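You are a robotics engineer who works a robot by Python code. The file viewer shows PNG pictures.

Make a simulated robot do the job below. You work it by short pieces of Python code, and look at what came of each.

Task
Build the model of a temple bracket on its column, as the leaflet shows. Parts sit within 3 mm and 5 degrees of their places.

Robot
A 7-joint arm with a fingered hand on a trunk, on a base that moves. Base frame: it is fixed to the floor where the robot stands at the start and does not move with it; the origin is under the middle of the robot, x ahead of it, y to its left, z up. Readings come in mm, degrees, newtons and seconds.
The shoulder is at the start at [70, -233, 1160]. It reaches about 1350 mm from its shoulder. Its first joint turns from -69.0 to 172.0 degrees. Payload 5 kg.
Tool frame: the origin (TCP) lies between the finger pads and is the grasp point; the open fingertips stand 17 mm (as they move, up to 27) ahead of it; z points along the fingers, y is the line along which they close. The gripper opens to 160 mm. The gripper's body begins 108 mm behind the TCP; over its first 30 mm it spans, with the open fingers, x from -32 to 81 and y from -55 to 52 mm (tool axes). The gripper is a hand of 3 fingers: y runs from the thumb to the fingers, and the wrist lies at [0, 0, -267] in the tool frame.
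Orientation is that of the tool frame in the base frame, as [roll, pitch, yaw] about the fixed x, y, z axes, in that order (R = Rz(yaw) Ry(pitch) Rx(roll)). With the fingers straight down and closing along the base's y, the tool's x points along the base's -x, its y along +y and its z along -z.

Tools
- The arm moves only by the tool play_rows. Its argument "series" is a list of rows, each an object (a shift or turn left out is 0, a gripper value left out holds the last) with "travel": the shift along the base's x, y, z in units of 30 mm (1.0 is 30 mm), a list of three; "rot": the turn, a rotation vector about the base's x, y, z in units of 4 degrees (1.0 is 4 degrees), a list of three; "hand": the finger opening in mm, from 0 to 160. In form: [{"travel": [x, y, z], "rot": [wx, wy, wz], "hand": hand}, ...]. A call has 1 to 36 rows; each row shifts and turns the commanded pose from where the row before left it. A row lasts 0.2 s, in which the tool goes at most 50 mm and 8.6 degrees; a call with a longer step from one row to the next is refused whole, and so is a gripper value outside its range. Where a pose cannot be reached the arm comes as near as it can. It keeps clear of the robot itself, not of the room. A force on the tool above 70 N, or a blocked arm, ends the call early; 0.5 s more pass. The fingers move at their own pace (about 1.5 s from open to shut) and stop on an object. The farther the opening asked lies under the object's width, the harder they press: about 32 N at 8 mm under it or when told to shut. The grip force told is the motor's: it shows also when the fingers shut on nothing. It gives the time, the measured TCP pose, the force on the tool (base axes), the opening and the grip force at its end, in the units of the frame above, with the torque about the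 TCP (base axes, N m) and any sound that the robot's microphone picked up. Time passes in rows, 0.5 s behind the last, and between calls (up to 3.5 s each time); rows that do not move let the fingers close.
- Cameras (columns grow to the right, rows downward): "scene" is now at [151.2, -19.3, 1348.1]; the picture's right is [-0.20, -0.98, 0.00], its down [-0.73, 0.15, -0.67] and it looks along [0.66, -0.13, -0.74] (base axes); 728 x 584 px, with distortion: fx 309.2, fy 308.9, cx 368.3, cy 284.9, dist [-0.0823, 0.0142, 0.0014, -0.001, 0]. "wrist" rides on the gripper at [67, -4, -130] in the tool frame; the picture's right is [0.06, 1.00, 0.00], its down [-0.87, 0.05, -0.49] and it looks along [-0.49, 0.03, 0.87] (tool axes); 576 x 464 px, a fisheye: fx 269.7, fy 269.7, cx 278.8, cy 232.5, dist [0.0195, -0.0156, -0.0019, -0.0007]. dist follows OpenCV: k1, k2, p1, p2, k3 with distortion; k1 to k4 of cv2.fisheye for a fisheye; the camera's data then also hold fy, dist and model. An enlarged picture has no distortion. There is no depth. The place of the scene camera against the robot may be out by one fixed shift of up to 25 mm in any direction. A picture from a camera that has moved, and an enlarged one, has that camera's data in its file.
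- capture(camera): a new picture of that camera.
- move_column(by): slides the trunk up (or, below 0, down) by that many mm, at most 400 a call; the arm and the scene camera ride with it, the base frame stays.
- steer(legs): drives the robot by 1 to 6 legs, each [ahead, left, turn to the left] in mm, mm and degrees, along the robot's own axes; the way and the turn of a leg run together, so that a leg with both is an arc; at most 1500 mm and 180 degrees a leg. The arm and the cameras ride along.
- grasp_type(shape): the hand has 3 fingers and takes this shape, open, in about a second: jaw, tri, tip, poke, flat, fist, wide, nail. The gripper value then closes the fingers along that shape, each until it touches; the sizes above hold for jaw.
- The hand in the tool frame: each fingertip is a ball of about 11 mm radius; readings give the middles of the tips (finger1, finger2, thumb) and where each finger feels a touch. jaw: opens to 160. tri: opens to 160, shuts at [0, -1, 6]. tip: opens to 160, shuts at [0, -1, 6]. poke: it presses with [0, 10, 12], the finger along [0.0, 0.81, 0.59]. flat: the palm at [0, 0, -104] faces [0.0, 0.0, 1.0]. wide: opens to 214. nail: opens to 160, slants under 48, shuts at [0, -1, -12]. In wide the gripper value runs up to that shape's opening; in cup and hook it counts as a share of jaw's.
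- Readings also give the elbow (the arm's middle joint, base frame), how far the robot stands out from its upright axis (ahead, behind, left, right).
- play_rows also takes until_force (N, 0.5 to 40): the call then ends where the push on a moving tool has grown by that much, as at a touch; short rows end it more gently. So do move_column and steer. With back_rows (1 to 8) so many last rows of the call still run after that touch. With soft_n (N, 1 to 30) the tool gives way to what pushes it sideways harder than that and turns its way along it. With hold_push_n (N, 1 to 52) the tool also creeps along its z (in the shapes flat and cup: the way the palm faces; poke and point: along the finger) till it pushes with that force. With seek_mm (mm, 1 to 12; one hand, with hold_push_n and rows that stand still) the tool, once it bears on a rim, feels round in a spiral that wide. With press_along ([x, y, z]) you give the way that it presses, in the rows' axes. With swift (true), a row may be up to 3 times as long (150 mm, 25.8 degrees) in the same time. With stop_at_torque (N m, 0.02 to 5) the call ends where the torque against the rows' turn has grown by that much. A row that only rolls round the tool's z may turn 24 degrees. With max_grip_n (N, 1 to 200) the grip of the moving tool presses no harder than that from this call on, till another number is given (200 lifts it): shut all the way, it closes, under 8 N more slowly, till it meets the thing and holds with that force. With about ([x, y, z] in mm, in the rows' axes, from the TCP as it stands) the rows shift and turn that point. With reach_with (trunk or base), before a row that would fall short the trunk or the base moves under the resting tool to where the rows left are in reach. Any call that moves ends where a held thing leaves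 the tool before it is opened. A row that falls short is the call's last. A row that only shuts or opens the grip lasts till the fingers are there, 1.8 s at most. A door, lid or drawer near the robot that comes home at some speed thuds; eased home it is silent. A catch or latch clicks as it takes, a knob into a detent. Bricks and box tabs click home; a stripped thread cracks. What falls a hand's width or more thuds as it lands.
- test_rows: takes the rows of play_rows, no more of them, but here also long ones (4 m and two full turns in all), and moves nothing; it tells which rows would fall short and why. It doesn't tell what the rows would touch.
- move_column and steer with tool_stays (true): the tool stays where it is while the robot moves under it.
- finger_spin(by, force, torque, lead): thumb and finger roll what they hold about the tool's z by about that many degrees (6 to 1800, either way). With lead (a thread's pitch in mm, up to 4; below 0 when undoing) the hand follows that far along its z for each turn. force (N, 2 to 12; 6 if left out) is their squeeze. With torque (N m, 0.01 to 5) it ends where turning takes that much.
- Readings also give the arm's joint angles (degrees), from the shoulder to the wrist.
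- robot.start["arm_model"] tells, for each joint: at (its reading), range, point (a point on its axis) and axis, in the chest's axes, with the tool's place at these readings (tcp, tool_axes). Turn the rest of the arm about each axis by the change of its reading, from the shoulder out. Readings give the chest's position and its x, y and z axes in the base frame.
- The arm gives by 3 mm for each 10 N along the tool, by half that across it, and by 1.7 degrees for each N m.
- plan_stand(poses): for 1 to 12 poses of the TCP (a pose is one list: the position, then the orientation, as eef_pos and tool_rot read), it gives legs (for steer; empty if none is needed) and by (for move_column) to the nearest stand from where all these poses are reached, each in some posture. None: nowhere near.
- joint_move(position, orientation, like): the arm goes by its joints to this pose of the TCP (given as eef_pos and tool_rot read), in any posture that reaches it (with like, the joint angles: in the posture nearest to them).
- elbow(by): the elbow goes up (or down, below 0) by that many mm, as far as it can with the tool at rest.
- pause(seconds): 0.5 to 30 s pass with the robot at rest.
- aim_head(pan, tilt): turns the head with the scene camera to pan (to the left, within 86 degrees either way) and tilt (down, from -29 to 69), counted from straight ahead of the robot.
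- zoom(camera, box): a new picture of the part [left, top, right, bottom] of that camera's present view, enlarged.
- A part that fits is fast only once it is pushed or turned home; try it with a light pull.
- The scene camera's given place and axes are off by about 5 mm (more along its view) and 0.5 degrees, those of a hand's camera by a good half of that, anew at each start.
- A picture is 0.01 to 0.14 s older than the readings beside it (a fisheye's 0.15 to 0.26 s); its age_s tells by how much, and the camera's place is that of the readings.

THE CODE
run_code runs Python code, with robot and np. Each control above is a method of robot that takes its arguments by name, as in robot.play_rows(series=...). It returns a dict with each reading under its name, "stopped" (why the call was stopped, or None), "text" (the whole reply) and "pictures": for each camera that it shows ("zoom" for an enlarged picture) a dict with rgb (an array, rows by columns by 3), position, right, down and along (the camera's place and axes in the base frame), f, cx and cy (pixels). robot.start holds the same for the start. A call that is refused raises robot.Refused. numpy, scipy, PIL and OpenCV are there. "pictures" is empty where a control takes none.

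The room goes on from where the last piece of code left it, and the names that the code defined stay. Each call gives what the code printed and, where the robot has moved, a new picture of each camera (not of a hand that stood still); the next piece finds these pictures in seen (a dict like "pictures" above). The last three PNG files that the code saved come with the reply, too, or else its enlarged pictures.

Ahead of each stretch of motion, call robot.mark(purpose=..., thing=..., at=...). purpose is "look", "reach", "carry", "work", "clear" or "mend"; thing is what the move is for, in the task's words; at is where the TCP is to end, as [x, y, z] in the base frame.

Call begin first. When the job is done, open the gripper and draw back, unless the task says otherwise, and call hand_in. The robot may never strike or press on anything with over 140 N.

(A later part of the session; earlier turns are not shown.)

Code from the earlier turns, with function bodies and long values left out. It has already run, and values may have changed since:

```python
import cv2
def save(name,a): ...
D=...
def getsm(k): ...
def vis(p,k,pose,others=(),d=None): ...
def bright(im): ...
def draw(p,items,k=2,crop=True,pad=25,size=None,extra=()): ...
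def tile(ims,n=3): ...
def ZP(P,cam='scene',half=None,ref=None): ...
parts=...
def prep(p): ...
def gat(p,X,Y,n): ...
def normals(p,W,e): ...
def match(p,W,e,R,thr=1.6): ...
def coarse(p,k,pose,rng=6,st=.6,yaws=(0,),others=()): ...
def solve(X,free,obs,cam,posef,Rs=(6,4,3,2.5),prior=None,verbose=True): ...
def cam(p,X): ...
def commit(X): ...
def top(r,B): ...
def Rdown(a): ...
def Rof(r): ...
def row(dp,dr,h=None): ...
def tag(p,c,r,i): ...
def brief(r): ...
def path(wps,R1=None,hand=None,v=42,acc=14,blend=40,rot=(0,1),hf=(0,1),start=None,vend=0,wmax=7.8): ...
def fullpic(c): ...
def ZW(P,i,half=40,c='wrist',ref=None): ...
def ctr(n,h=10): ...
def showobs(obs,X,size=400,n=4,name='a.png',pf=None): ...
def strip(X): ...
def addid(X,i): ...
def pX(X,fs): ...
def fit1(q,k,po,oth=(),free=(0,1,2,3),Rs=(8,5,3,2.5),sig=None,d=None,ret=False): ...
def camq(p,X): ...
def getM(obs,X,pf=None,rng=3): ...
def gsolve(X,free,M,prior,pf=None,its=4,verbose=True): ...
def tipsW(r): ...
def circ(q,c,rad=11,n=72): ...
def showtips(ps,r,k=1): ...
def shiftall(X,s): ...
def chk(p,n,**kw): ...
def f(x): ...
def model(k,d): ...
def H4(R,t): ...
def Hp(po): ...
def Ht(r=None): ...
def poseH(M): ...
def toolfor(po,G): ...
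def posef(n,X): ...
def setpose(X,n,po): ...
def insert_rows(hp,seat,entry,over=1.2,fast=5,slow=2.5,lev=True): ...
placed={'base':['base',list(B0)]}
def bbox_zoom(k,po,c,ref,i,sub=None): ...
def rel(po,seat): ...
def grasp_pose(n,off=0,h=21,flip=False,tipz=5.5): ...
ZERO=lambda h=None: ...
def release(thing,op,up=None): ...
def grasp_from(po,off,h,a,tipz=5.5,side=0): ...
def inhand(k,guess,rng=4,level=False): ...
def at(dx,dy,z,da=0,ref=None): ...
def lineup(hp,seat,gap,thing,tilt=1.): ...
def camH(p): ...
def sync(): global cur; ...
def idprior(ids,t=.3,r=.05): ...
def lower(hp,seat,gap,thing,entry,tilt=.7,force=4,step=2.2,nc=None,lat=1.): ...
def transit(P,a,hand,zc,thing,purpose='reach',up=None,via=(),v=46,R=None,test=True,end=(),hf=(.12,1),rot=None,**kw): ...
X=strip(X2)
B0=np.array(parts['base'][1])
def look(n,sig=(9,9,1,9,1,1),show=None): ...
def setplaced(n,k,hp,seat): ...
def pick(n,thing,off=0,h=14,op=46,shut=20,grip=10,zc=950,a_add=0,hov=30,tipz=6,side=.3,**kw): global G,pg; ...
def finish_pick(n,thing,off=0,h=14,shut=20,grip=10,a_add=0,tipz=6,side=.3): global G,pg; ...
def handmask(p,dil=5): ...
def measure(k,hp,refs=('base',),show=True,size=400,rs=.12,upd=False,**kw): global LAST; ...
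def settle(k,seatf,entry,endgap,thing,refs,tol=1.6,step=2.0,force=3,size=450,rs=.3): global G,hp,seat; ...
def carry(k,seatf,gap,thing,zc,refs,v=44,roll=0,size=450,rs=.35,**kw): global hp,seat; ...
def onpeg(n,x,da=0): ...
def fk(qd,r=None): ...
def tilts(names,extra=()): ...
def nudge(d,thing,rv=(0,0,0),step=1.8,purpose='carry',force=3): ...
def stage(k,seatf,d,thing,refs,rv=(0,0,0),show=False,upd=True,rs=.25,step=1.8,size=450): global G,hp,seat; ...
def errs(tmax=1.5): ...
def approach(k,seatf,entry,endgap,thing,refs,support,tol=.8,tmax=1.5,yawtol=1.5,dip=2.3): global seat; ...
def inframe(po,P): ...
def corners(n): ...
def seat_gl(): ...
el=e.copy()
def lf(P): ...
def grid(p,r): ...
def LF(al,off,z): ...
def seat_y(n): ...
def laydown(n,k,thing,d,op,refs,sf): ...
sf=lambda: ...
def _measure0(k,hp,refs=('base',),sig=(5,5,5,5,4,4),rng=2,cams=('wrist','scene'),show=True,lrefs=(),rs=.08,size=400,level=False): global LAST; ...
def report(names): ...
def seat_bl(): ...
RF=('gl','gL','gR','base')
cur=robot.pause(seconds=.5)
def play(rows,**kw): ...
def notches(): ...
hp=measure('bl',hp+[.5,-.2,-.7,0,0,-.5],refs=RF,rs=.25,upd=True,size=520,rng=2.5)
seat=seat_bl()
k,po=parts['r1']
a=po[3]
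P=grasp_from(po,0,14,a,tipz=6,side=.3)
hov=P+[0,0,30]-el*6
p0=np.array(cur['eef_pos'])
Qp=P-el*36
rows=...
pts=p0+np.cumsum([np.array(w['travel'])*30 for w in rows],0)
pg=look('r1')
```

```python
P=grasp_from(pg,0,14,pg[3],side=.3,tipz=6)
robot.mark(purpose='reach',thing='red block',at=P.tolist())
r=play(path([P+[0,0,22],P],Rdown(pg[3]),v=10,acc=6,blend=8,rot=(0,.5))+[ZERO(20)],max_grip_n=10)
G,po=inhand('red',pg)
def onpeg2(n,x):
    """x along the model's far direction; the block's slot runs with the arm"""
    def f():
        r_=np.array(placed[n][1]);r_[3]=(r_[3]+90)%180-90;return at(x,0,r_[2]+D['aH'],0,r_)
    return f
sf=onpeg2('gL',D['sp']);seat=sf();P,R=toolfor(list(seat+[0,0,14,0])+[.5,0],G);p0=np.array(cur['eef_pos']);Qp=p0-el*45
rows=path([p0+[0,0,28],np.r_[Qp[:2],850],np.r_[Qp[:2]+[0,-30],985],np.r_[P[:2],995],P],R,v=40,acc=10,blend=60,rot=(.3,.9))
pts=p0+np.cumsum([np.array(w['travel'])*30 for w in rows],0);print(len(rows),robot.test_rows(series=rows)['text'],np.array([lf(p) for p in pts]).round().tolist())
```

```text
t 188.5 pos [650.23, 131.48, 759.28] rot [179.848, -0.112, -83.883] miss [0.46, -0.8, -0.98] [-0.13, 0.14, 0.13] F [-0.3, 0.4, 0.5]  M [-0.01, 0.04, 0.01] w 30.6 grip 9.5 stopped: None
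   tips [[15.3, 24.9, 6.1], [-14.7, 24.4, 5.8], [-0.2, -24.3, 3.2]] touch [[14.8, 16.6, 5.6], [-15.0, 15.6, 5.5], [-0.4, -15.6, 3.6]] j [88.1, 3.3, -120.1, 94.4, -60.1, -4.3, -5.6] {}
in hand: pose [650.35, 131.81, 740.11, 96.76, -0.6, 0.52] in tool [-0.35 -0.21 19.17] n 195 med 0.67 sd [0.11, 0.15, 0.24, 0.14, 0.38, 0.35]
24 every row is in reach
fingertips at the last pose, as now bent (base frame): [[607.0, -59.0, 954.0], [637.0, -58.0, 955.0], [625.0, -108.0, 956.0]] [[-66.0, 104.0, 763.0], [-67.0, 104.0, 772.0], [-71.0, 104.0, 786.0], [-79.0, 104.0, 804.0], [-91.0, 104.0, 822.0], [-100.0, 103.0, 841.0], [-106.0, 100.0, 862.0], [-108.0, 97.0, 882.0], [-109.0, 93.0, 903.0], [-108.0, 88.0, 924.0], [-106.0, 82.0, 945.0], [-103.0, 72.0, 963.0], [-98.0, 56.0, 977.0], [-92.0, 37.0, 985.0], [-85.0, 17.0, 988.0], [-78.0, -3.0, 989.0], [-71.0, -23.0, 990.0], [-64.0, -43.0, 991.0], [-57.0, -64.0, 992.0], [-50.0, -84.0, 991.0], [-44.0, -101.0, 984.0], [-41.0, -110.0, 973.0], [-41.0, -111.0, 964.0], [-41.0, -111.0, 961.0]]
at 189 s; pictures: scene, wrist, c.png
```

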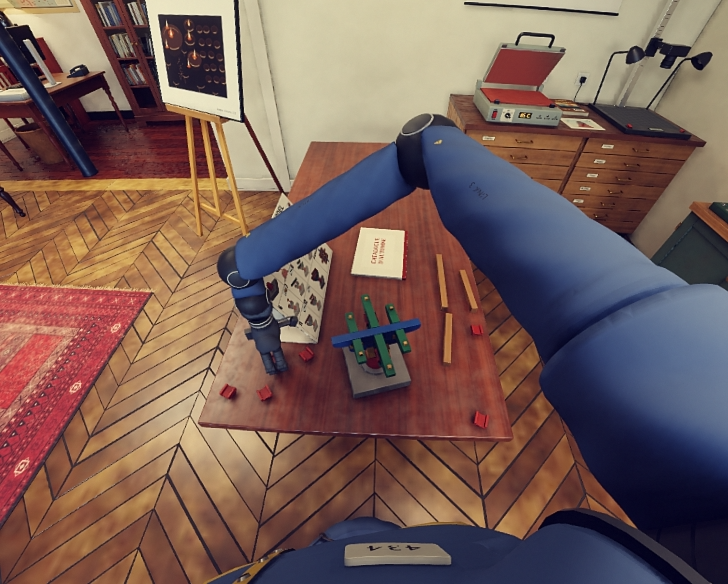

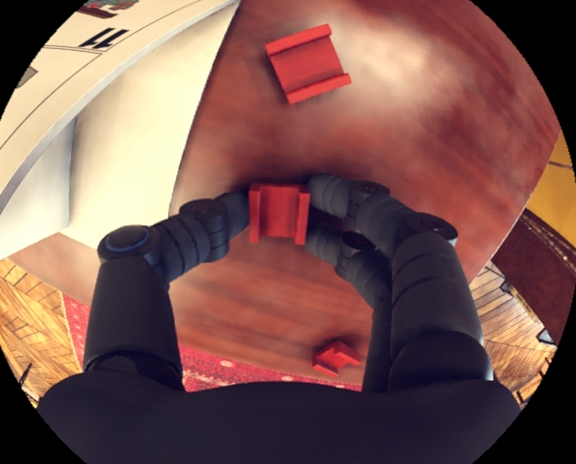

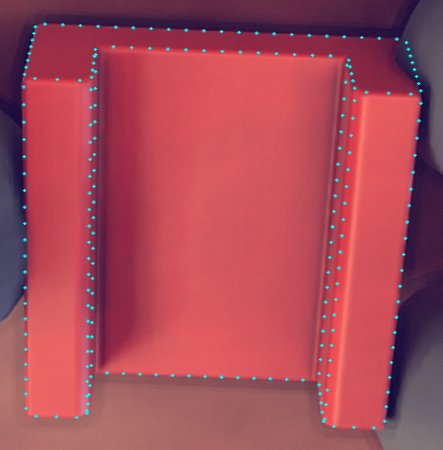

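```python
robot.mark(purpose='carry',thing='red block',at=P.tolist())
r=play(rows)
RF=('gL','gl','gR','bl','base')
hp=measure('red',poseH(Ht()@G),refs=RF,rs=.25,upd=True,rng=3,size=450);seat=sf();rel(hp,seat)
```

```text
t 193.8 pos [623.33, -82.54, 961.54] rot [179.175, 0.41, -176.692] miss [-1.97, 1.79, 1.02] [-0.43, -0.04, 0.3] F [0.8, -0.3, 0.1] [0.34, 0.0, -0.54] M [0.0, -0.04, 0.02] w 30.5 grip 10.1 stopped: None
   tips [[15.3, 24.9, 6.1], [-14.7, 24.4, 5.8], [-0.2, -24.3, 3.2]] touch [[14.6, 16.5, 5.8], [-15.0, 15.9, 4.6], [0.0, -15.4, 4.0]] j [104.0, 29.2, -115.0, 120.7, -67.8, 0.9, 85.8] {}
pose [624.67, -82.97, 941.66, 4.0, 0.83, -0.55] sd [0.19, 0.14, 0.24, 0.13, 0.33, 0.31]
  views H/w:184:0.74 RgL/w:202:0.45 Rgl/w:188:0.28 RgR/w:416:0.30 Rbl/w:494:0.38 Rbase/w:84:0.19 H/s:208:0.43 RgL/s:324:0.23 Rgl/s:324:0.28 RgR/s:409:0.17 Rbl/s:456:0.17 Rbase/s:104:0.35 wrist err [1.04, -0.74, -0.34, -0.06, 0.24, -0.11]
  refs moved {'gL': [-0.01, -0.04, 0.02], 'gl': [-0.23, -0.15, -0.03], 'gR': [0.03, -0.09, 0.03], 'bl': [-0.15, 0.14, 0.03]}
  off its place (model axes) [-1.04, 1.2, 14.34] yaw 0.33 tilt [0.83, -0.55]
at 194 s; pictures: scene, wrist, a.png
```

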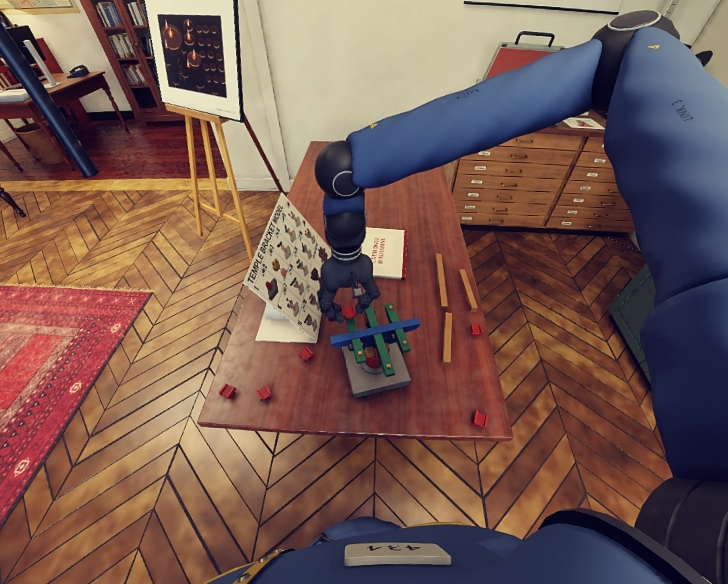

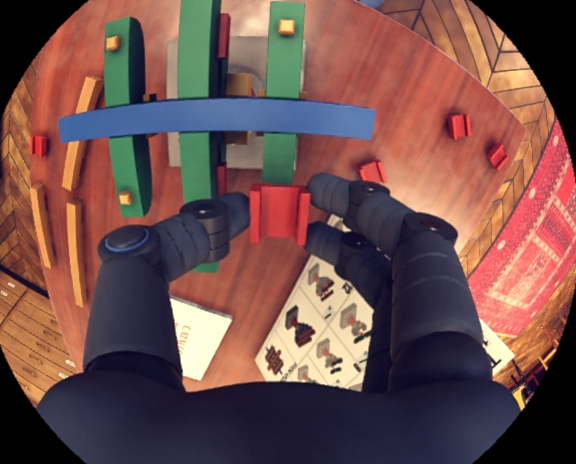

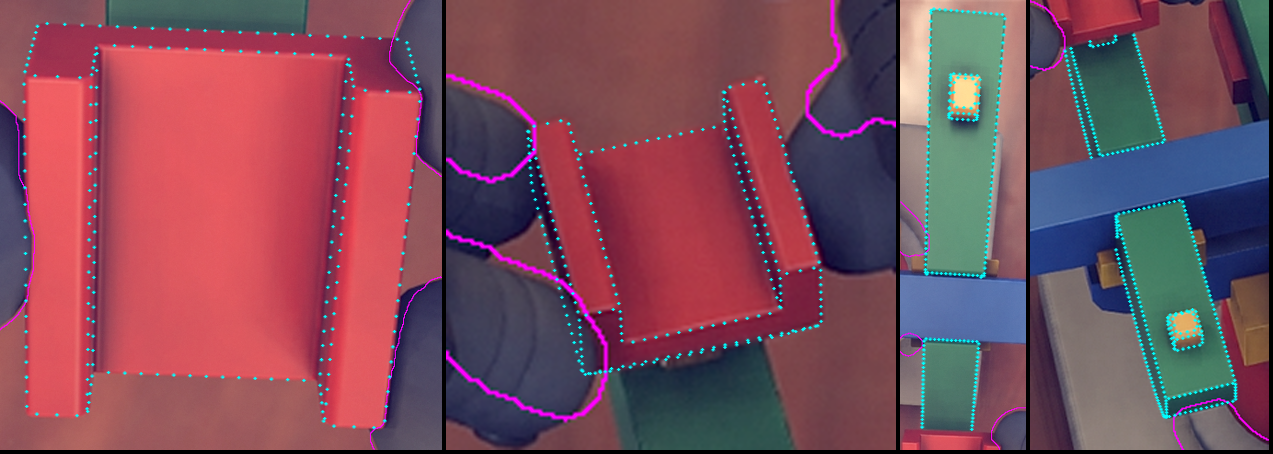

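```python
ok=approach('red',sf,7,.7,'red block',RF,['gL'],tol=.7)
```

```text
t 195.0 pos [625.11, -82.99, 955.62] rot [178.637, 0.428, -177.262] miss [0.84, 0.52, -0.48] [0.54, 0.01, -0.24] F [-0.2, 0.1, -0.1] [0.0, 0.0, -0.42] M [0.02, -0.02, 0.04] w 30.5 grip 9.7 stopped: None
   tips [[15.3, 24.9, 6.1], [-14.7, 24.4, 5.8], [-0.2, -24.3, 3.2]] touch [[15.4, 16.0, 5.9], [-15.4, 16.3, 4.9], [0.7, -16.0, 4.2]] j [103.4, 29.7, -115.1, 120.5, -67.2, 0.3, 85.6] {}
pose [626.56, -83.78, 935.3, 3.5, 1.07, -0.81] sd [0.19, 0.14, 0.24, 0.13, 0.32, 0.33]
  views H/w:191:0.84 RgL/w:192:0.57 Rgl/w:194:0.28 RgR/w:405:0.31 Rbl/w:496:0.40 Rbase/w:84:0.31 H/s:206:0.58 RgL/s:307:0.23 Rgl/s:326:0.33 RgR/s:410:0.16 Rbl/s:460:0.16 Rbase/s:104:0.39 wrist err [0.85, -1.31, -0.53, -0.07, 0.17, -0.03]
  refs moved {'gL': [-0.01, -0.03, 0.01], 'gl': [-0.09, -0.02, -0.01], 'gR': [-0.02, -0.01, -0.01], 'bl': [-0.06, 0.02, -0.01]}
  off its place (model axes) [0.82, 0.32, 8.01] yaw -0.17 tilt [1.07, -0.81]
t 195.8 pos [624.35, -85.45, 954.63] rot [178.718, 0.526, -177.337] miss [-0.15, -2.18, -0.98] [-0.08, -0.1, -0.25] F [-0.5, 0.1, 0.1] [0.01, -0.31, -0.2] M [-0.02, 0.03, 0.0] w 30.5 grip 9.6 stopped: None
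   tips [[15.3, 24.9, 6.1], [-14.7, 24.4, 5.8], [-0.2, -24.3, 3.2]] touch [[15.1, 16.9, 6.0], [-15.4, 15.5, 5.1], [0.2, -15.5, 3.6]] j [103.4, 29.8, -115.1, 120.6, -67.2, 0.2, 85.7] {}
pose [625.55, -84.6, 935.16, 3.44, 1.04, -0.9] sd [0.19, 0.14, 0.24, 0.13, 0.32, 0.34]
  views H/w:194:0.81 RgL/w:188:0.55 Rgl/w:199:0.28 RgR/w:407:0.31 Rbl/w:492:0.41 Rbase/w:73:0.26 H/s:204:0.30 RgL/s:306:0.22 Rgl/s:321:0.37 RgR/s:410:0.16 Rbl/s:460:0.16 Rbase/s:104:0.38 wrist err [0.72, 0.13, 0.25, -0.03, 0.22, 0.05]
  refs moved {'gL': [-0.02, 0.03, -0.0], 'gl': [-0.03, 0.04, 0.0], 'gR': [0.03, 0.02, 0.01], 'bl': [-0.02, 0.01, 0.02]}
  off its place (model axes) [-0.22, -0.47, 7.89] yaw -0.23 tilt [1.04, -0.9]
t 196.9 pos [624.94, -83.75, 952.19] rot [178.687, 0.401, -177.218] miss [0.49, 1.47, 0.75] [0.02, 0.13, -0.04] F [0.4, -0.8, 0.5] [0.39, 0.07, 0.37] M [-0.01, 0.0, 0.01] w 30.5 grip 9.8 stopped: None
   tips [[15.3, 24.9, 6.1], [-14.7, 24.4, 5.8], [-0.2, -24.3, 3.2]] touch [[14.9, 16.2, 5.4], [-15.2, 15.9, 5.1], [-0.6, -16.0, 4.2]] j [103.1, 29.7, -115.2, 120.5, -67.2, 0.0, 85.6] {}
pose [625.55, -84.07, 932.83, 3.52, 0.82, -1.06] sd [0.19, 0.14, 0.25, 0.13, 0.32, 0.31]
  views H/w:191:0.77 RgL/w:189:0.58 Rgl/w:202:0.22 RgR/w:412:0.37 Rbl/w:493:0.34 Rbase/w:77:0.20 H/s:202:0.28 RgL/s:304:0.24 Rgl/s:320:0.33 RgR/s:411:0.16 Rbl/s:462:0.15 Rbase/s:105:0.34 wrist err [-0.13, -0.79, 0.16, -0.05, 0.14, -0.07]
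  refs moved {'gL': [-0.05, 0.01, 0.09], 'gl': [0.03, 0.03, 0.02], 'gR': [0.11, -0.0, 0.07], 'bl': [0.05, 0.05, 0.09]}
  off its place (model axes) [-0.18, 0.06, 5.56] yaw -0.15 tilt [0.82, -1.06]
   gL [-0.34, 0.1, -0.52, 0.1, 0.33, 0.62] 252 289
t 198.5 pos [625.38, -83.84, 947.82] rot [178.619, 0.513, -177.173] miss [0.38, -0.07, 0.49] [0.07, -0.11, 0.05] F [0.9, -0.9, 1.3] [1.88, 1.38, 1.92] M [-0.01, -0.01, 0.04] w 30.5 grip 10.0 stopped: stopped in row 5: the force on the tool changed by as much as was asked; the commanded pose now lies on the row's line, as far along as the tool got
   tips [[15.3, 24.9, 6.1], [-14.7, 24.4, 5.8], [-0.2, -24.3, 3.2]] touch [[15.0, 15.9, 5.6], [-15.2, 16.4, 6.2], [0.1, -15.7, 3.5]] j [102.8, 29.6, -115.3, 120.3, -67.0, -0.4, 85.5] {'stopped in row 5': "the force on the tool changed by as much as was asked; the commanded pose now lies on the row's line, as far along as the tool got"}
pose [626.56, -83.72, 928.25, 3.54, 0.6, -1.89] sd [0.19, 0.14, 0.25, 0.13, 0.33, 0.34]
  views H/w:192:0.81 RgL/w:180:0.71 Rgl/w:212:0.35 RgR/w:399:0.41 Rbl/w:491:0.45 Rbase/w:72:0.52 H/s:207:0.37 RgL/s:267:0.94 Rgl/s:316:0.26 RgR/s:413:0.19 Rbl/s:461:0.33 Rbase/s:105:0.41 wrist err [0.3, -0.07, -0.15, -0.13, 0.22, -0.21]
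  refs moved {'gL': [-0.25, -0.26, 0.84], 'gl': [-0.09, -0.05, 0.99], 'gR': [0.36, 0.04, 1.02], 'bl': [0.31, -0.0, 0.49]}
  off its place (model axes) [1.11, -0.18, 0.94] yaw -0.97 tilt [0.6, -1.89]
   gL [-0.02, 0.15, -0.03, 0.43, 0.39, 0.91] 215 264
at 199 s; pictures: scene, wrist, a.png
```

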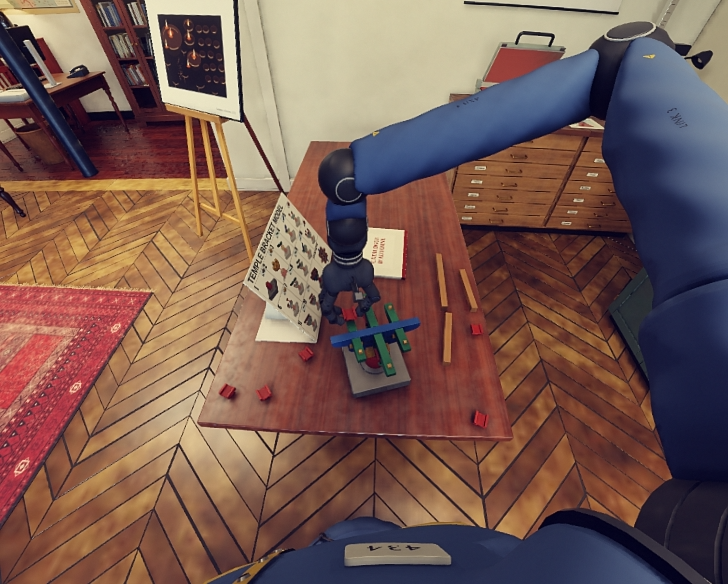

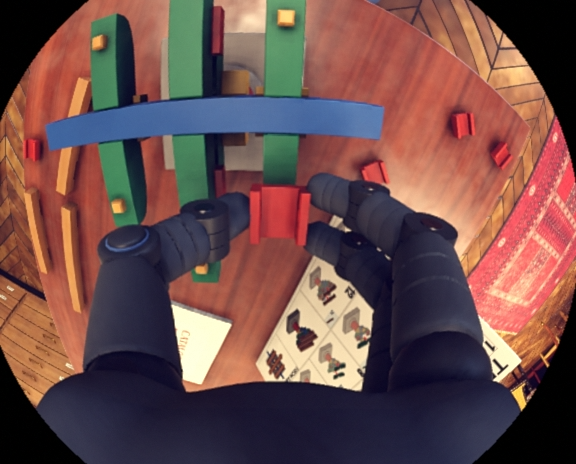

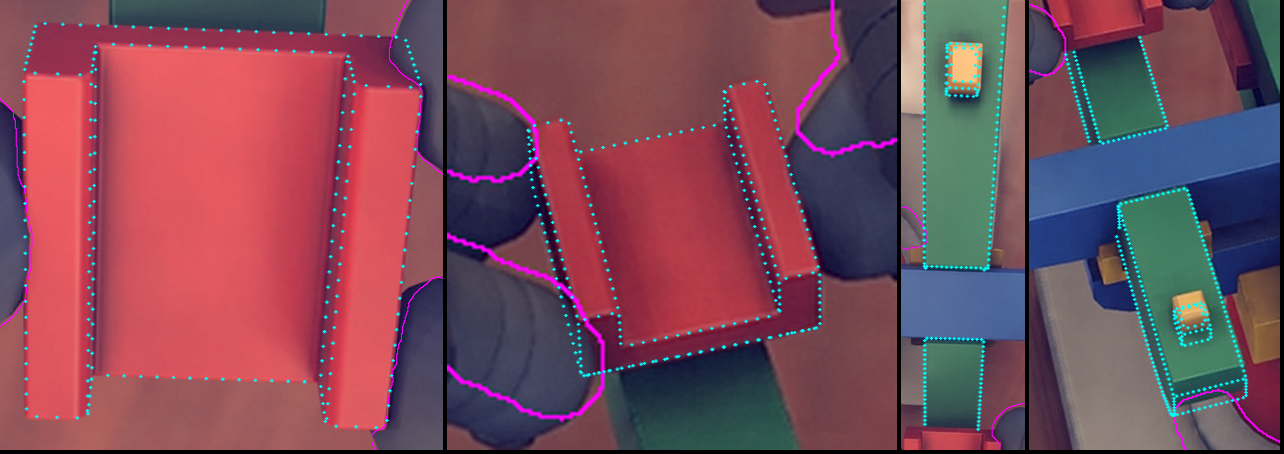

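```python
fs=fullpic('scene');sA=ZW(np.array([590,-120,915.]),None,55,'scene',ref=fs)
save('a.png',cv2.resize(bright(sA['rgb'])[60:520,100:620],None,fx=2.6,fy=2.6,interpolation=cv2.INTER_CUBIC))
q=camq(sA,X)
for n,u0 in [('gL',(0,3)),('bl',(2,0)),('gl',(0,1)),('gR',(0,1))]:
    k,po=placed[n];best=None
    for s_ in (-1,0,.5,1,1.5,2):
        p_=np.array(list(po)+[u0[0]*s_,u0[1]*s_]);p_[2]+=abs(s_)*.7
        p_,I=fit1(q,k,p_,oth=[(k2,p2) for n2,(k2,p2) in placed.items() if n2!=n]+[('red',hp)],free=range(6),Rs=(10,7,5,3),sig=[1,2,2,2,6,6],ret=True)
        sc=(np.abs(I['r'])<.8).sum()
        if best is None or sc>best[0]: best=(sc,p_,I['n'])
    print(n,np.round(best[1],2).tolist(),best[0],best[2])
```

```text
gL [571.41, -87.7, 900.84, 4.62, 0.45, 3.18] 253 303
bl [575.73, -141.38, 902.14, 93.92, 1.0, 0.36] 455 462
gl [575.29, -141.02, 902.05, 4.51, 0.47, -0.06] 218 271
gR [579.46, -195.05, 902.36, -175.19, 0.07, 0.14] 360 418
at 199 s; pictures: a.png
```

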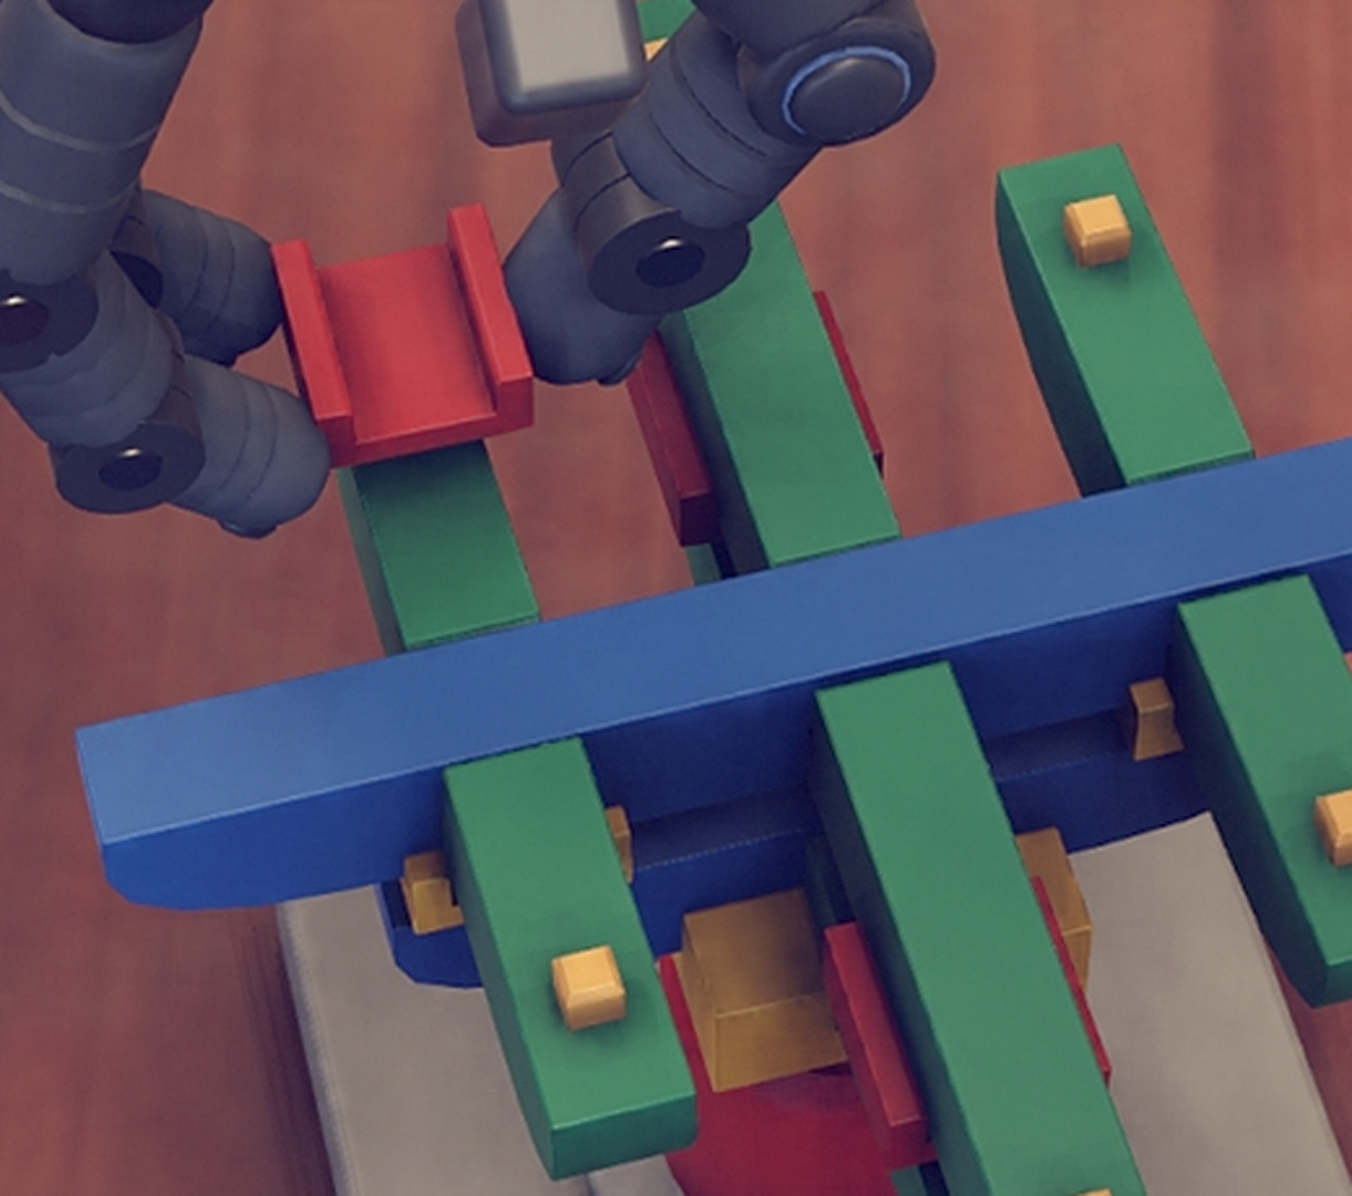

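```python
def nominal(dx,dy): return at(dx,dy,0,0,B0)[:2]
def status(names):
    for n in names:
        po=np.array(placed[n][1]);print('   %s in base frame'%n,inframe(B0,po[:3])[:2],'yaw %.2f'%((po[3]-B0[3]+45)%90-45),end=';')
    print()
nudge([.1,-.6,2.6],'red block',step=.9,purpose='mend')
hp=measure('red',hp+[0,-.5,2.6,0,0,.8],refs=RF,rs=.6,upd=True,size=450);seat=sf();rel(hp,seat);status(RF[:4])
_=tilts(['gL','bl'],[('red',hp)])
```

```text
t 199.7 pos [624.84, -85.3, 949.16] rot [178.815, 0.39, -177.265] miss [-0.64, -0.86, -1.26] [-0.2, 0.11, -0.09] F [-0.3, 0.3, 0.3] [-0.11, 0.44, 0.56] M [0.0, -0.04, 0.04] w 30.5 grip 9.9 stopped: None
   tips [[15.3, 24.9, 6.1], [-14.7, 24.4, 5.8], [-0.2, -24.3, 3.2]] touch [[15.5, 16.0, 6.0], [-14.8, 16.7, 5.0], [0.3, -16.2, 3.4]] j [102.9, 29.8, -115.2, 120.4, -67.2, -0.2, 85.5] {}
pose [625.98, -84.95, 930.51, 3.4, 0.62, -1.13] sd [0.22, 0.15, 0.26, 0.13, 0.33, 0.35]
  views H/w:188:0.80 RgL/w:184:0.71 Rgl/w:211:0.32 RgR/w:412:0.35 Rbl/w:488:0.40 Rbase/w:71:0.53 H/s:208:0.30 RgL/s:303:0.59 Rgl/s:309:0.24 RgR/s:417:0.17 Rbl/s:463:0.21 Rbase/s:107:0.35 wrist err [0.4, -0.21, 0.95, 0.01, 0.16, -0.18]
  refs moved {'gL': [0.73, -0.11, -0.88], 'gl': [0.12, -0.08, 0.01], 'gR': [0.18, -0.21, -0.32], 'bl': [-0.57, -0.17, 0.03]}
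  off its place (model axes) [-0.27, -0.41, 3.13] yaw -0.23 tilt [0.62, -1.13]
   gL in base frame [-0.39 53.34] yaw 0.86;   gl in base frame [-0.11 -0.29] yaw 1.67;   gR in base frame [  1.87 -54.51] yaw 1.67;   bl in base frame [ 0.16 -0.31] yaw 1.43;
   gL [-0.11, 0.39, -0.1, 0.1, 0.98, 0.67] 246 295
   bl [0.14, 0.05, 0.05, -0.18, -0.18, 0.15] 448 460
at 200 s; pictures: scene, wrist, a.png
```

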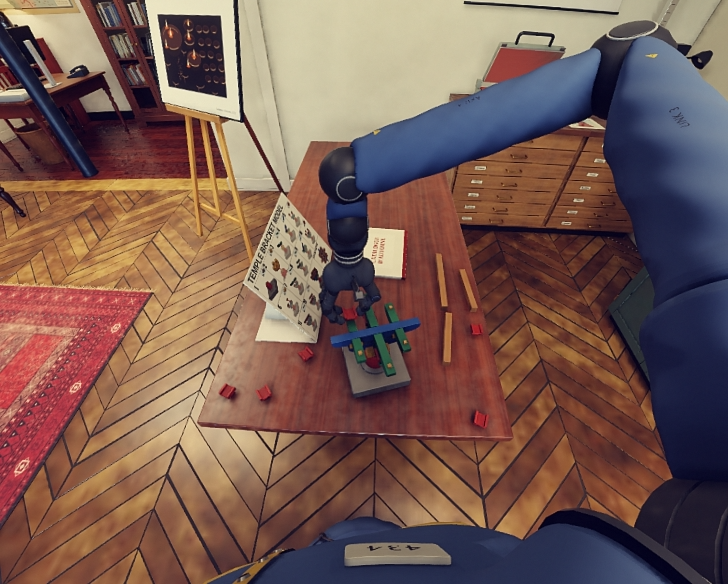

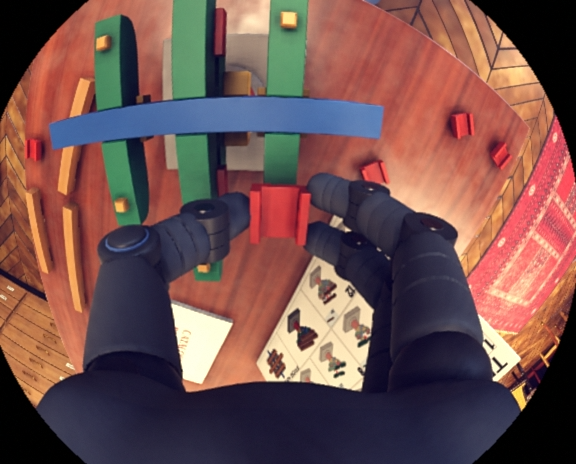

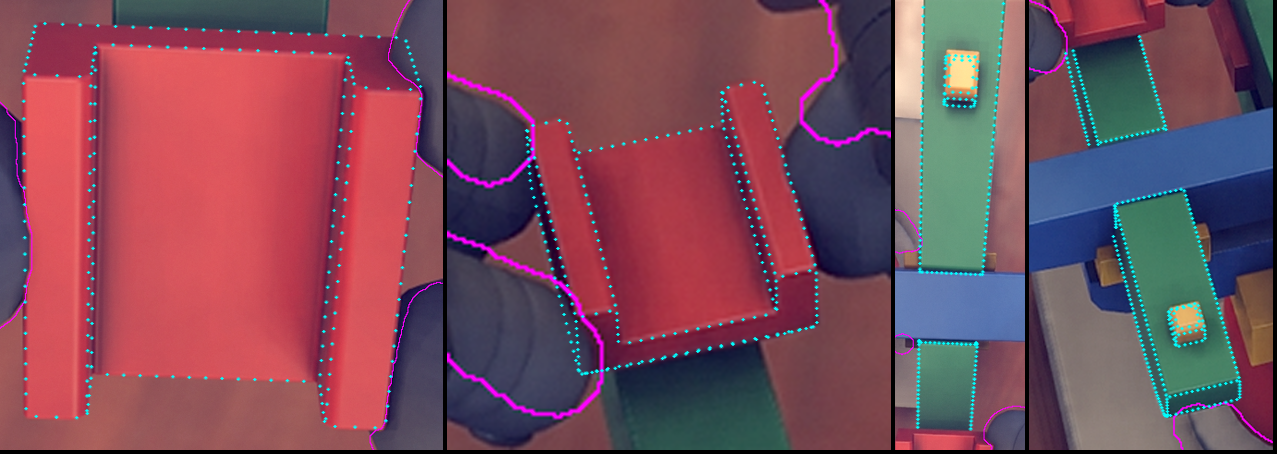

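```python
import inspect
print(cur['eef_pos'],cur['tool_rot'],cur.get('opening'),{k:v for k,v in cur.items() if k not in('text','pictures')})
print(placed); print(D)
fs=fullpic('scene');fw=fullpic('wrist')
z=ZW([575,-141,900],None,170,'scene');save('a.png',z['rgb'])
save('b.png',fw['rgb'])
z=ZW([626,-85,930],None,45,'scene');save('c.png',z['rgb'])
```

```text
[624.84, -85.3, 949.16] [178.815, 0.39, -177.265] None {'stopped': None, 'time': 199.7, 'eef_pos': [624.84, -85.3, 949.16], 'tool_rot': [178.815, 0.39, -177.265], 'wrist_force': [-0.3, 0.3, 0.3], 'mean force': [-0.11, 0.44, 0.56], 'moment': [0.0, -0.04, 0.04], 'width': 30.5, 'finger_force': 9.9, 'shape': 'tip', 'fingertips': [[15.3, 24.9, 6.1], [-14.7, 24.4, 5.8], [-0.2, -24.3, 3.2]], 'touch': [[15.5, 16.0, 6.0], [-14.8, 16.7, 5.0], [0.3, -16.2, 3.4]], 'joint angles': [102.9, 29.8, -115.2, 120.4, -67.2, -0.2, 85.5], 'elbow': [565.0, -482.8, 1472.2], "joints allow a turn about the tool's z of": [90.0, -260.0], 'trunk travel left (down, up)': [-764.0, 176.0], 'robot x, y, heading': [0.6, 3.4, -0.1], 'stands out': [675.0, 280.0, 280.0, 579.0], 'chest position': [6.1, -4.2, 1372.8], 'chest axes': [[1.0, 0.0, -0.0046], [0.0, 1.0, 0.0032], [0.0046, -0.0032, 1.0]], 'head pan, tilt': [-11.4, 47.7], 'raw': ([625.4, -85.2, 950.1], [178.7, 0.5, -177.3])}
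{'base': ['base', [np.float64(575.3244236182438), np.float64(-141.20297845415084), np.float64(740.4659302578201), np.float64(2.7698303144472636)]], 'big': ['big', [np.float64(575.4274583450132), np.float64(-141.4794761512952), np.float64(839.7921189380868), np.float64(2.8900740692238203)]], 'g0': ['gs', [np.float64(575.800770164915), np.float64(-141.02417810181177), np.float64(863.3338982698481), np.float64(2.674777631348793)]], 'b0': ['bs', [np.float64(575.9053125608316), np.float64(-140.66836534974323), np.float64(864.0088994989127), np.float64(93.42769256472052)]], 'ra': ['red', [np.float64(629.9601252884536), np.float64(-138.0278305632044), np.float64(889.1180263888276), np.float64(2.9516285692795936)]], 'rb': ['red', [np.float64(522.1920343383717), np.float64(-143.61292896738925), np.float64(889.5088925480572), np.float64(2.834064358045188)]], 'ya': ['yel', [np.float64(578.9479704094164), np.float64(-194.68842819734888), np.float64(889.3052786684412), np.float64(2.9710352755141805)]], 'yb': ['yel', [np.float64(572.582243273691), np.float64(-86.78445710451761), np.float64(889.2678568816835), np.float64(2.660297950541489)]], 'gl': ['gl', [np.float64(575.2300805805661), np.float64(-141.49587386696302), np.float64(901.9434847689944), np.float64(4.437435875871908)]], 'gL': ['gs', [np.float64(572.3542473976605), np.float64(-87.9474870789429), np.float64(901.8769483423779), np.float64(3.6292261737729006)]], 'gR': ['gs', [np.float64(579.8246642155386), np.float64(-195.55623770053785), np.float64(901.7188206771452), np.float64(-175.56332632459117)]], 'bl': ['bl', [np.float64(575.4958802029291), np.float64(-141.50606225719545), np.float64(902.0488524367178), np.float64(94.2012136098847)]]}
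{'bW': np.float64(159.15690952659426), 'bH': np.float64(34.344374218116236), 'cH': np.float64(100.45701157135777), 'cR': 28.5, 'cr': 23, 'cc': 5, 'PW': np.float64(15.99413835280545), 'PH': np.float64(11.94788825045429), 'PC': 1.5, 'gW': np.float64(57.78879190706128), 'gB': 41, 'gT': np.float64(14.273316382176764), 'gF': np.float64(23.905940190226303), 'gH': np.float64(35.61069614961893), 'gS': np.float64(20.77837304879394), 'rL': np.float64(31.763440499673404), 'rW': np.float64(31.819238303819763), 'rB': 22.3, 'rT': np.float64(7.164168058366879), 'rF': np.float64(11.968418291486248), 'rH': np.float64(19.818638439780543), 'rS': np.float64(21.110076236287107), 'yW': np.float64(31.80576824738487), 'yB': 22.3, 'yT': np.float64(7.374628539813435), 'yF': np.float64(12.044201692733882), 'yH': np.float64(19.76215381492055), 'yS': np.float64(20.812407400029283), 'w': np.float64(19.750256927845584), 'aH': np.float64(25.49714439320996), 'aE': np.float64(10.070438619669014), 'aC': np.float64(27.159638946514796), 'aN': np.float64(20.901042528525515), 'aD': np.float64(13.20388106186079), 'sL': np.float64(143.60196954880706), 'lL': np.float64(239.5601346138183), 'uL': np.float64(223.6367332965776), 'sp': np.float64(53.977368779499), 'lp': np.float64(101.94962782539426), 'pw': np.float64(7.949063824961153), 'ph': np.float64(6.9650732385108185), 'pc': 1, 'mH': np.float64(23.215422530040716), 'mL': np.float64(259.7179133402017), 'mS': np.float64(179.83630921579967), 'mN': np.float64(34.16873958173912), 'mD': np.float64(3.8114164450003845), 'b0': np.float64(5.154908863387331)}
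at 200 s; pictures: a.png, b.png, c.png
```

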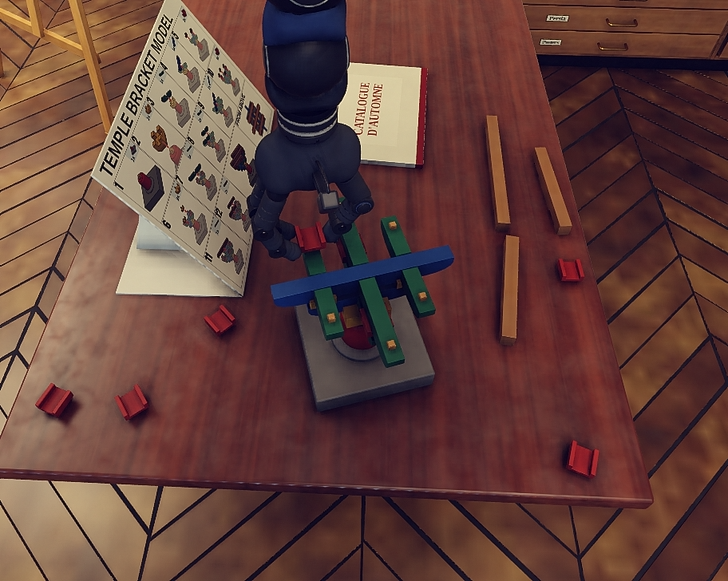

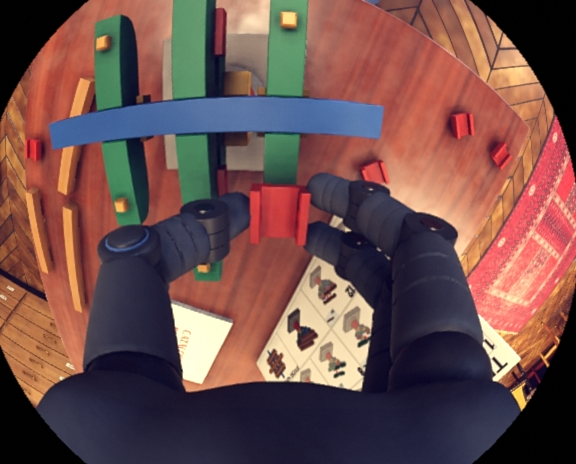

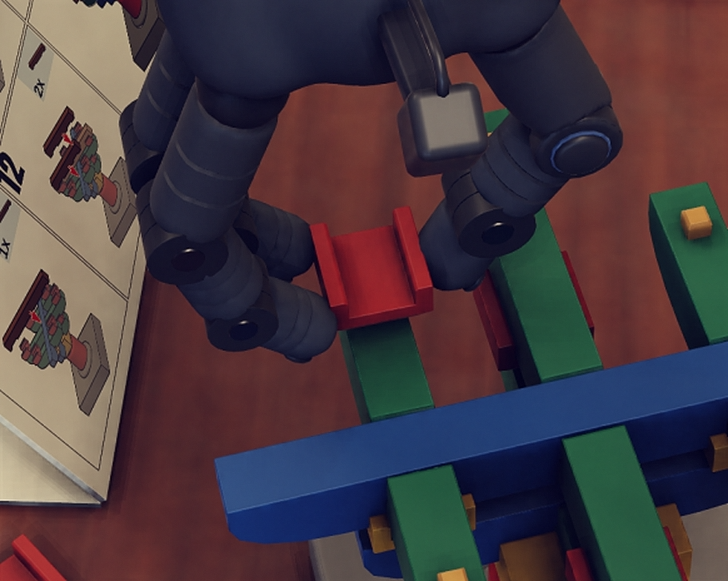

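```python
status(['gl','gL','gR','bl'])
g=laydown('c1','red','red block',np.zeros(3),43,RF,sf)
tilts(['gL','gl','gR','bl'],[('red',g)]);status(['gl','gL','gR','bl','c1'])
z=ZW([626,-85,930],None,45,'scene');save('c.png',z['rgb'])
```

```text
gl in base frame [-0.11 -0.29] yaw 1.67;   gL in base frame [-0.39 53.34] yaw 0.86;   gR in base frame [  1.87 -54.51] yaw 1.67;   bl in base frame [ 0.16 -0.31] yaw 1.43;
t 201.1 pos [624.82, -85.36, 949.05] rot [178.838, 0.381, -177.271] miss [-0.02, -0.06, -0.11] [-0.02, 0.01, -0.01] F [0.7, -0.4, 0.1] [0.31, 0.19, 0.09] M [-0.01, 0.02, -0.01] w 43.4 grip 0.0 stopped: None
   tips [[14.8, 32.2, 6.4], [-15.3, 31.4, 5.7], [0.4, -32.9, 4.7]] touch None j [102.9, 29.8, -115.2, 120.4, -67.2, -0.2, 85.5] {}
pose [625.74, -84.6, 926.4, 3.39, 0.68, -0.03] sd [0.18, 0.14, 0.24, 0.13, 0.34, 0.32]
  views H/w:201:0.69 RgL/w:194:0.44 Rgl/w:229:0.36 RgR/w:405:0.36 Rbl/w:457:0.30 Rbase/w:74:0.35 H/s:235:0.31 RgL/s:298:0.33 Rgl/s:308:0.26 RgR/s:413:0.16 Rbl/s:461:0.17 Rbase/s:105:0.32 wrist err [0.35, -0.43, 0.74, 0.06, 0.13, -0.04]
  refs moved {'gL': [-0.44, 0.3, -0.4], 'gl': [0.15, -0.04, 0.0], 'gR': [-0.01, -0.06, -0.08], 'bl': [-0.13, 0.13, 0.13]}
  off its place (model axes) [-0.06, 0.01, -0.97] yaw 0.16 tilt [0.68, -0.03]
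   gL [0.25, 0.33, 0.38, 0.16, 0.3, -1.19] 260 296
   gl [0.1, 0.34, 0.15, 0.05, 0.45, -0.14] 256 307
   gR [-0.03, 0.14, 0.02, 0.01, 0.06, 0.13] 338 414
   bl [0.12, 0.17, -0.06, -0.24, -0.33, 0.39] 446 456
   gl in base frame [ 0.04 -0.34] yaw 1.67;   gL in base frame [-0.82 53.66] yaw 0.46;   gR in base frame [  1.86 -54.57] yaw 1.59;   bl in base frame [ 0.03 -0.17] yaw 1.56;   c1 in base frame [53.09 54.1 ] yaw 0.62;
at 201 s; pictures: scene, wrist, a.png, c.png
```

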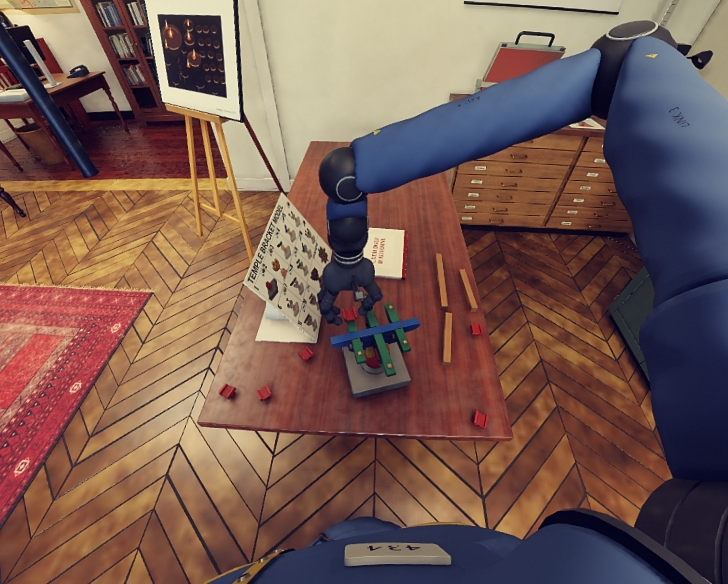

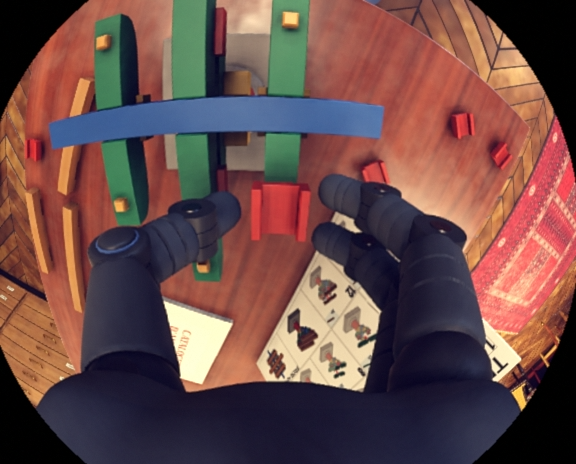

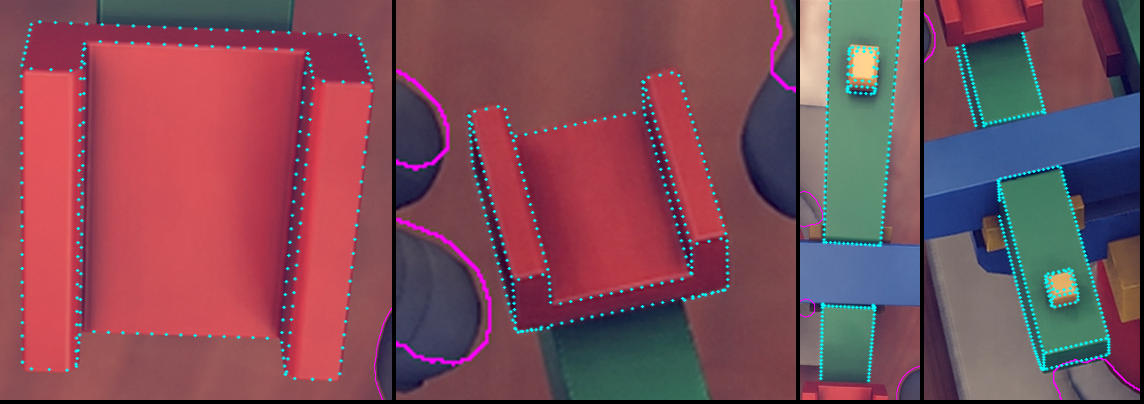

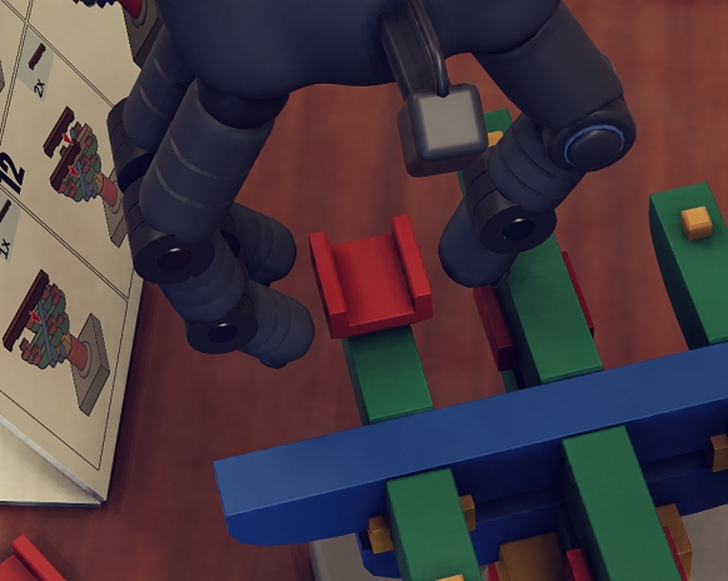

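```python
po=pick('r2','red block',zc=960,up=1002)
print(lf(np.array(cur['eef_pos'])))
tilts(['gL','gl','gR','bl','c1'])
z=ZW([575,-141,910],None,130,'scene');save('a.png',z['rgb'])
```

```text
11 rows; every row is in reach
t 203.8 pos [646.24, 50.09, 791.75] rot [179.738, 0.112, -148.136] miss [-1.02, -0.32, 1.28] [0.28, 0.04, 0.03] F [-0.3, -0.1, 0.9] [0.32, 0.27, 0.04] M [0.01, -0.01, 0.01] w 46.8 grip 0.1 stopped: None
   tips [[14.6, 34.1, 6.6], [-14.7, 33.1, 5.4], [0.3, -35.1, 4.9]] touch None j [90.4, 11.6, -121.1, 102.0, -59.3, -6.1, 56.8] {}
r2 seen at [0.26, -0.91, -1.48, 0.0] 196 0.56
t 205.9 pos [648.36, 49.56, 758.96] rot [-179.716, -0.019, -148.164] miss [0.84, 0.06, -0.03] [-0.25, -0.13, -0.0] F [-0.4, 0.5, -0.3]  M [0.0, -0.01, -0.02] w 30.9 grip 9.8 stopped: None
   tips [[15.4, 25.3, 6.5], [-14.7, 24.8, 6.1], [0.4, -24.4, 3.9]] touch [[14.8, 15.2, 6.0], [-14.1, 15.9, 6.1], [0.6, -17.0, 4.1]] j [87.9, 10.7, -122.1, 99.5, -58.5, -7.6, 55.5] {}
in hand: pose [648.7, 49.51, 739.37, 31.3, -0.11, 0.03] in tool [-0.27 -0.12 19.59] n 198 med 0.76 sd [0.13, 0.13, 0.23, 0.14, 0.37, 0.34]
[-49.32  24.19 758.96]
   gL [0.28, 0.38, 0.42, 0.16, 0.29, -1.3] 266 296
   gl [0.1, 0.28, 0.14, 0.03, 0.23, -0.05] 359 425
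   gR [-0.1, 0.18, -0.09, 0.01, 0.02, 0.19] 338 412
   bl [-0.05, -0.01, -0.04, -0.38, -0.33, 0.64] 436 449
   c1 [-0.01, -0.46, 0.16, -0.42, -1.12, -0.48] 186 237
at 206 s; pictures: scene, wrist, c.png, a.png
```

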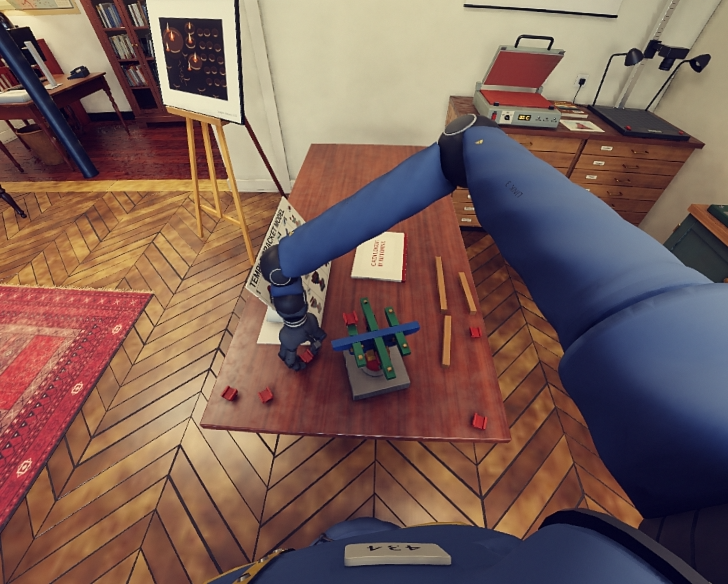

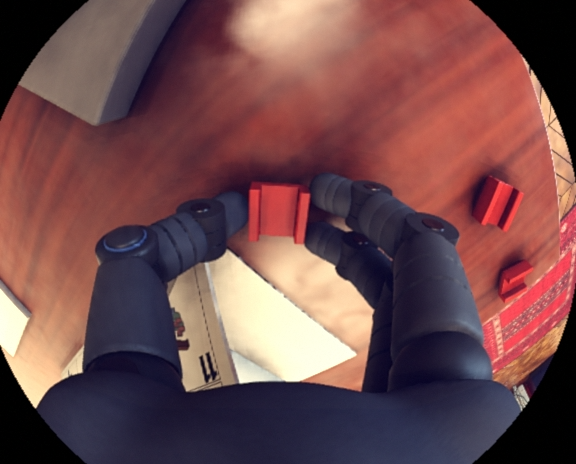

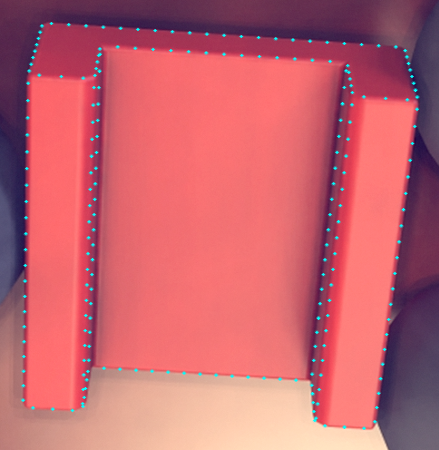

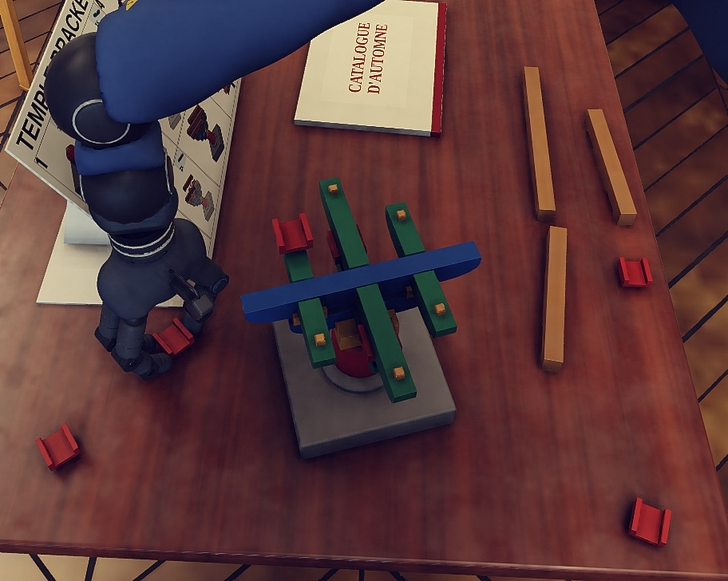

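```python
fs=fullpic('scene')
k,po_=placed['gL'];q=camq(bbox_zoom(k,po_,'scene',fs,None),X)
oth=[(k2,p2) for n2,(k2,p2) in placed.items() if n2!='gL']
p_,I=fit1(q,k,list(po_)+[0,0],oth=oth,free=range(6),Rs=(8,5,3),sig=[.7,1,1,1,4,4],ret=True);print(p_,I['sd'])
save('a.png',q['rgb']);save('b.png',draw(q,[(k,p_)],size=700))
```

```text
[572.19 -87.28 902.28   3.39   0.29  -1.28] [0.54 0.17 0.76 0.14 0.43 0.49]
at 206 s; pictures: a.png, b.png
```

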